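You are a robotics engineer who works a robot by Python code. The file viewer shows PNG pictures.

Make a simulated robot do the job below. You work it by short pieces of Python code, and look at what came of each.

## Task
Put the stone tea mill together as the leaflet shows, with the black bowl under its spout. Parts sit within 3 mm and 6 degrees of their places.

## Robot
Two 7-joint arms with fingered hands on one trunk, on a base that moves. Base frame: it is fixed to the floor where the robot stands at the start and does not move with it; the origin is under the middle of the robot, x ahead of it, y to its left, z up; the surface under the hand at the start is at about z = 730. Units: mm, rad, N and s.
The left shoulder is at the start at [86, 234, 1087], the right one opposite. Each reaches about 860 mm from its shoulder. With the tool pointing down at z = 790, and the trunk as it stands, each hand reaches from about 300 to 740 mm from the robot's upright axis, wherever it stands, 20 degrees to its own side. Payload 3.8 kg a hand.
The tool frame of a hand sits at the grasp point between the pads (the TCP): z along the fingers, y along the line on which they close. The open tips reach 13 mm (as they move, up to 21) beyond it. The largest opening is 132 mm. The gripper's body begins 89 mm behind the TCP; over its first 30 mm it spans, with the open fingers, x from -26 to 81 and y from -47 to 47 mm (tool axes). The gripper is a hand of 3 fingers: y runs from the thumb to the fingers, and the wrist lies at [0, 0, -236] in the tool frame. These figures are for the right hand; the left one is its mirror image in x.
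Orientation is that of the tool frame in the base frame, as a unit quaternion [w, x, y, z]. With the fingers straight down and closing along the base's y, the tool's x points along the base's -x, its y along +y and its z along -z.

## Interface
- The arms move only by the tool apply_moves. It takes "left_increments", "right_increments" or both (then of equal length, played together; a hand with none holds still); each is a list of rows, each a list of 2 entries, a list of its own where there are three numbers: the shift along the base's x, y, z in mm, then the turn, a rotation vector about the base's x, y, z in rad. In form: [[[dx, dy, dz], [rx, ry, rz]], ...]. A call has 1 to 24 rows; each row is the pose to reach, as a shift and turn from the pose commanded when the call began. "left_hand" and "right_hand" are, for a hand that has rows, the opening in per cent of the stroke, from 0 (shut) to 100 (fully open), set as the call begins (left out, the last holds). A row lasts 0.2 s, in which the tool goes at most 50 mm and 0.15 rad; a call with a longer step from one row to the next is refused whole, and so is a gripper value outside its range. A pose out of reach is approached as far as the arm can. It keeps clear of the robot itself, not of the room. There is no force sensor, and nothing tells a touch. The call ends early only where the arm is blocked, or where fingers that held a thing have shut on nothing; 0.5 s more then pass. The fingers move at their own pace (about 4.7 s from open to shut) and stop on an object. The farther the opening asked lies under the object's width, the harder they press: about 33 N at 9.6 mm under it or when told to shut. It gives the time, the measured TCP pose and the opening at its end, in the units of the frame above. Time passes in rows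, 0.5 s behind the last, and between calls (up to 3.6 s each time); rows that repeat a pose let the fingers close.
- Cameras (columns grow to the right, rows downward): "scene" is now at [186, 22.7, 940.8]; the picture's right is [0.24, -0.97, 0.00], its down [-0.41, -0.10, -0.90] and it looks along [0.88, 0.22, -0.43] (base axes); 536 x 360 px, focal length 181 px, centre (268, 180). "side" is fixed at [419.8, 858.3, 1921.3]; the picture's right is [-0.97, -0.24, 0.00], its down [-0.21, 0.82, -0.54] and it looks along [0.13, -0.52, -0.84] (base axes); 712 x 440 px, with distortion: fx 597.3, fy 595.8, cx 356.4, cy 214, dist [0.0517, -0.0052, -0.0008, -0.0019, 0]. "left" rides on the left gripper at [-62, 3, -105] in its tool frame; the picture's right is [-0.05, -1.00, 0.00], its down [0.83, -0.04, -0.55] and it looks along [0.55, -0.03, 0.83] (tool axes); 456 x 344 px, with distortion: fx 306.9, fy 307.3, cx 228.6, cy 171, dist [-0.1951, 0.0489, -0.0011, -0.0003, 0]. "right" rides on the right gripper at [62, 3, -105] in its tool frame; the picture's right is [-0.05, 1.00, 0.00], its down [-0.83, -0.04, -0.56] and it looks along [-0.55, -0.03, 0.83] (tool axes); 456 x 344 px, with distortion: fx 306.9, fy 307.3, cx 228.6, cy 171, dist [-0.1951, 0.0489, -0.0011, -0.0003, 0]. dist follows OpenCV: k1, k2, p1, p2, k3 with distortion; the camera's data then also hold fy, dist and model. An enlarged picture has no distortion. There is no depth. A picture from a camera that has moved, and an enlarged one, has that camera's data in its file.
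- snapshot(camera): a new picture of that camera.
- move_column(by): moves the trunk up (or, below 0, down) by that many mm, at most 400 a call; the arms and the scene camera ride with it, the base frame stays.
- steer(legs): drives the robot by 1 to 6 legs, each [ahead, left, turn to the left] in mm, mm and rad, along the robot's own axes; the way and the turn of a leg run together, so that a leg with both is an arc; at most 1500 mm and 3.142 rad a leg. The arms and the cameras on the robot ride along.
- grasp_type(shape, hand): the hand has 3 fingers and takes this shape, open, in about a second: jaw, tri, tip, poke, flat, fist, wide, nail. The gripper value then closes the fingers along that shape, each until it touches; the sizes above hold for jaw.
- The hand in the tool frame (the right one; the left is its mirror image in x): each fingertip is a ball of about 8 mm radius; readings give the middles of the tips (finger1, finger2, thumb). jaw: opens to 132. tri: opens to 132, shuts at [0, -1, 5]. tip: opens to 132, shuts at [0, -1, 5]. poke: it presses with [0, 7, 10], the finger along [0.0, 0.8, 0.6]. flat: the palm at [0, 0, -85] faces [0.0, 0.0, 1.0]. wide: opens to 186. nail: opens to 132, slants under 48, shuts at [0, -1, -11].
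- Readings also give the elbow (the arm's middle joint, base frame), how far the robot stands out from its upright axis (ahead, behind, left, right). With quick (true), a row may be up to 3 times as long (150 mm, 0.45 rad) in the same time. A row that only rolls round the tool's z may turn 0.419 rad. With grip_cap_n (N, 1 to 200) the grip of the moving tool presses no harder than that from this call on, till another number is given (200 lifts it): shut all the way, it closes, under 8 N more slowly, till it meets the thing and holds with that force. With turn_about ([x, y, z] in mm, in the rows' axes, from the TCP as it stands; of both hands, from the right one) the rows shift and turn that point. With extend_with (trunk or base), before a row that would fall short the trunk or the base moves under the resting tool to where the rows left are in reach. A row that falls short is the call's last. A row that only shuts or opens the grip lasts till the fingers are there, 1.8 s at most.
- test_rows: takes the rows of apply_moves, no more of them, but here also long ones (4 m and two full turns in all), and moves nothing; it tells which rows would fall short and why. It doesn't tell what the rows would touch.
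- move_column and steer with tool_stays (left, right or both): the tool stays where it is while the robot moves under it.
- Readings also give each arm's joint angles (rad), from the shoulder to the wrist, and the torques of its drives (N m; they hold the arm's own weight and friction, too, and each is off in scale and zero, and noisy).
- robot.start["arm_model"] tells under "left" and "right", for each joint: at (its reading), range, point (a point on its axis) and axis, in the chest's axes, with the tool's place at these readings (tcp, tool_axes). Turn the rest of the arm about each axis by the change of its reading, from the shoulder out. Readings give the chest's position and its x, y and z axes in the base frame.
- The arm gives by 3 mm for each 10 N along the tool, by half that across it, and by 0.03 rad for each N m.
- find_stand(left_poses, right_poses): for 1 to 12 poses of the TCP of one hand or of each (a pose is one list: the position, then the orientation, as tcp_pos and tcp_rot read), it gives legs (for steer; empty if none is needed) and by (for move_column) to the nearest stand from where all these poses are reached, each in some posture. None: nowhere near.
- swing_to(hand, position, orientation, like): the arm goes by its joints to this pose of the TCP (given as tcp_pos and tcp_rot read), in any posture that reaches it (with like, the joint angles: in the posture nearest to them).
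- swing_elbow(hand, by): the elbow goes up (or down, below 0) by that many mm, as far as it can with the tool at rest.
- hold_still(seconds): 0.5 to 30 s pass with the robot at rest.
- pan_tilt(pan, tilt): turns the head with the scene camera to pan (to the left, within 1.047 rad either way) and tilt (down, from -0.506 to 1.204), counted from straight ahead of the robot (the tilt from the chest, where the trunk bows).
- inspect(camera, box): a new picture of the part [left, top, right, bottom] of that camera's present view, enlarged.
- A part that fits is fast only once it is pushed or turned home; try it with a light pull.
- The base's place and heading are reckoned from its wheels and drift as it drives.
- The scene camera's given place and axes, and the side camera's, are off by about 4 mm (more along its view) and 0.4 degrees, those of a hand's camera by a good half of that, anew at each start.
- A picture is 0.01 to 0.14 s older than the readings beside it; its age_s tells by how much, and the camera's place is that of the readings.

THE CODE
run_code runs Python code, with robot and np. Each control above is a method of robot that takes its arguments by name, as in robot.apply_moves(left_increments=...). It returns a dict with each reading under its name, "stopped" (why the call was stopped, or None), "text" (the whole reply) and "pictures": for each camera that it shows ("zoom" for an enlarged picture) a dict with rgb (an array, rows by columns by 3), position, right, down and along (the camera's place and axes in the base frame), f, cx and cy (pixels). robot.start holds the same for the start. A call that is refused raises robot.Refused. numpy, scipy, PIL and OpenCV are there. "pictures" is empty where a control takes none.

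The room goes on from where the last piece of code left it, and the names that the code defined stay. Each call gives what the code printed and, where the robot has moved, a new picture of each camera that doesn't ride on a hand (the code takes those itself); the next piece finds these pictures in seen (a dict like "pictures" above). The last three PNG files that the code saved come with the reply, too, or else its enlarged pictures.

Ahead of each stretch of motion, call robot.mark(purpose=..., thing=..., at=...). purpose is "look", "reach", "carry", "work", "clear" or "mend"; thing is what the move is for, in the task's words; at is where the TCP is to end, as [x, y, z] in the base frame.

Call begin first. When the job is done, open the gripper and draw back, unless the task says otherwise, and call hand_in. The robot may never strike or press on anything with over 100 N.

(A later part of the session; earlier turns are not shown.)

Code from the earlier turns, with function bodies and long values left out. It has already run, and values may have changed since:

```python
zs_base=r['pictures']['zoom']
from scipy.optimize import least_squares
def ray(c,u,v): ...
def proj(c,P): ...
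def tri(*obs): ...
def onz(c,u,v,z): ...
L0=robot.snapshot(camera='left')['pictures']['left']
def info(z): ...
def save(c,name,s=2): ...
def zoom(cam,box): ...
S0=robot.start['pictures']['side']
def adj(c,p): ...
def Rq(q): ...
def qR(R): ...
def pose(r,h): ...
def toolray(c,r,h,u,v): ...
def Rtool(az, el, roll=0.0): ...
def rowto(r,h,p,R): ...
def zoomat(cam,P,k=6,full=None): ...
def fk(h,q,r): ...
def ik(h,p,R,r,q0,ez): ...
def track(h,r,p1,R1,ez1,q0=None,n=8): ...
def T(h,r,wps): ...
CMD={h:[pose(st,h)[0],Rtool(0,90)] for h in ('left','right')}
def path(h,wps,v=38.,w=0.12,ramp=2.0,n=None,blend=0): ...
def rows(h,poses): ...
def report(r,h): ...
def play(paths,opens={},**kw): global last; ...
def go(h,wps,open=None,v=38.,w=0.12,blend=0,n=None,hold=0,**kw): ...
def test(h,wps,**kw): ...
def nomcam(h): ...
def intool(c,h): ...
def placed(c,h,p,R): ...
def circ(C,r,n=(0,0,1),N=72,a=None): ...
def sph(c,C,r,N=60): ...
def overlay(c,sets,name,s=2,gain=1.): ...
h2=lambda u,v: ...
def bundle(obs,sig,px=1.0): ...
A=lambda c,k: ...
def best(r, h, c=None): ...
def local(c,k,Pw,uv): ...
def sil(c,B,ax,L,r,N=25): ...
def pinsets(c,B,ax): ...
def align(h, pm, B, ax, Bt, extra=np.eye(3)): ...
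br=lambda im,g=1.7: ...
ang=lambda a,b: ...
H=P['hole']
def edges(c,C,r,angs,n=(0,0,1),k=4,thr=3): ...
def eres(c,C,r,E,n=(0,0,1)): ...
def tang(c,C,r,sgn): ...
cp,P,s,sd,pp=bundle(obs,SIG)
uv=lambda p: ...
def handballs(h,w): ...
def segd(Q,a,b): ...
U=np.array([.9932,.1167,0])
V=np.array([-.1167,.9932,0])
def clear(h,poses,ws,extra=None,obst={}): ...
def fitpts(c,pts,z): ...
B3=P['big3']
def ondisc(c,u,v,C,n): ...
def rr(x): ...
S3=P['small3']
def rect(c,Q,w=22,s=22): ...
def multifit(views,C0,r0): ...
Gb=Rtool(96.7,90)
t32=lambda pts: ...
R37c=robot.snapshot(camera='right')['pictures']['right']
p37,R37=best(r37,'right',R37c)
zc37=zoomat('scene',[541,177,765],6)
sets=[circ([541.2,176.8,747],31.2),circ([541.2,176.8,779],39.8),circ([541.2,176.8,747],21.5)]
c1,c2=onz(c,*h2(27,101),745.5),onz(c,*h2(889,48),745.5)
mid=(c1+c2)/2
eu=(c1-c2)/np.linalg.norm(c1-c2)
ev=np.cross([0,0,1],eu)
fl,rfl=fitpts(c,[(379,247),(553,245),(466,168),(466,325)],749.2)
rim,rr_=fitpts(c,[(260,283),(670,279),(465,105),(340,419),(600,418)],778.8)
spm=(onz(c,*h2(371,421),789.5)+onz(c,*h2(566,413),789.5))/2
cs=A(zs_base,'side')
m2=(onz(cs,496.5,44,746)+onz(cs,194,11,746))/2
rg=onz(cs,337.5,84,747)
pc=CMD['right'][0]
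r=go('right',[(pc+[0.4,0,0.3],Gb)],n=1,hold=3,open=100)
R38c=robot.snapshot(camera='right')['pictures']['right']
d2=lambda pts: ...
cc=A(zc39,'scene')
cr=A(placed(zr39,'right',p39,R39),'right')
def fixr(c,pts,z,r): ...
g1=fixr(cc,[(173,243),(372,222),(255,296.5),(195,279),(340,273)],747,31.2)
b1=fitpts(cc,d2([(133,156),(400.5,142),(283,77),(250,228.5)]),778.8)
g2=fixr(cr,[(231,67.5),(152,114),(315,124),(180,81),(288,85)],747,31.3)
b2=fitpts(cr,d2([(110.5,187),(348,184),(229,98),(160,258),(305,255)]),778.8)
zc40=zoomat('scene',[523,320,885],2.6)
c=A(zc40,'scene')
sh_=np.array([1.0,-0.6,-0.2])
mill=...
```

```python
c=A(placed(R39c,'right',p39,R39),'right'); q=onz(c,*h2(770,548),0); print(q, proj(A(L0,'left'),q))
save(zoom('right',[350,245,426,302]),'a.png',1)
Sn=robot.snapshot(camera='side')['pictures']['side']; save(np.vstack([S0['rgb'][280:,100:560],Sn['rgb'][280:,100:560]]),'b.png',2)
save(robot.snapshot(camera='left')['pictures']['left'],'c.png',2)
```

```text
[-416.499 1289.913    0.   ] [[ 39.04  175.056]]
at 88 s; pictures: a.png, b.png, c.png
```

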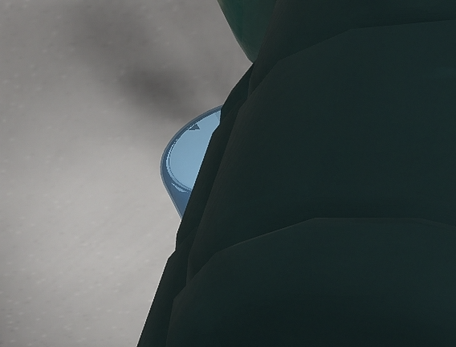

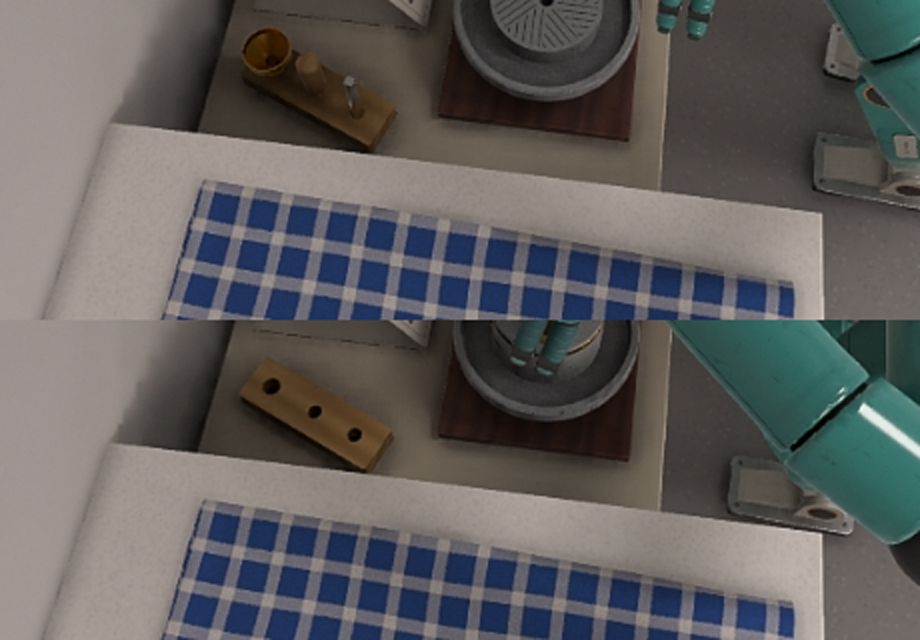

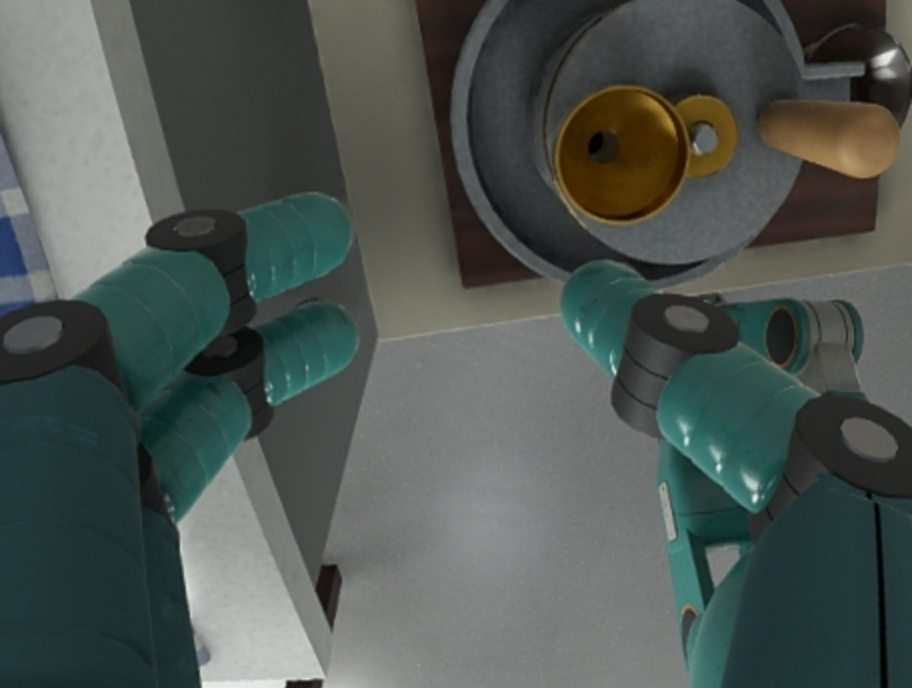

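Request:
hand_in()

```text
Handed in.
```

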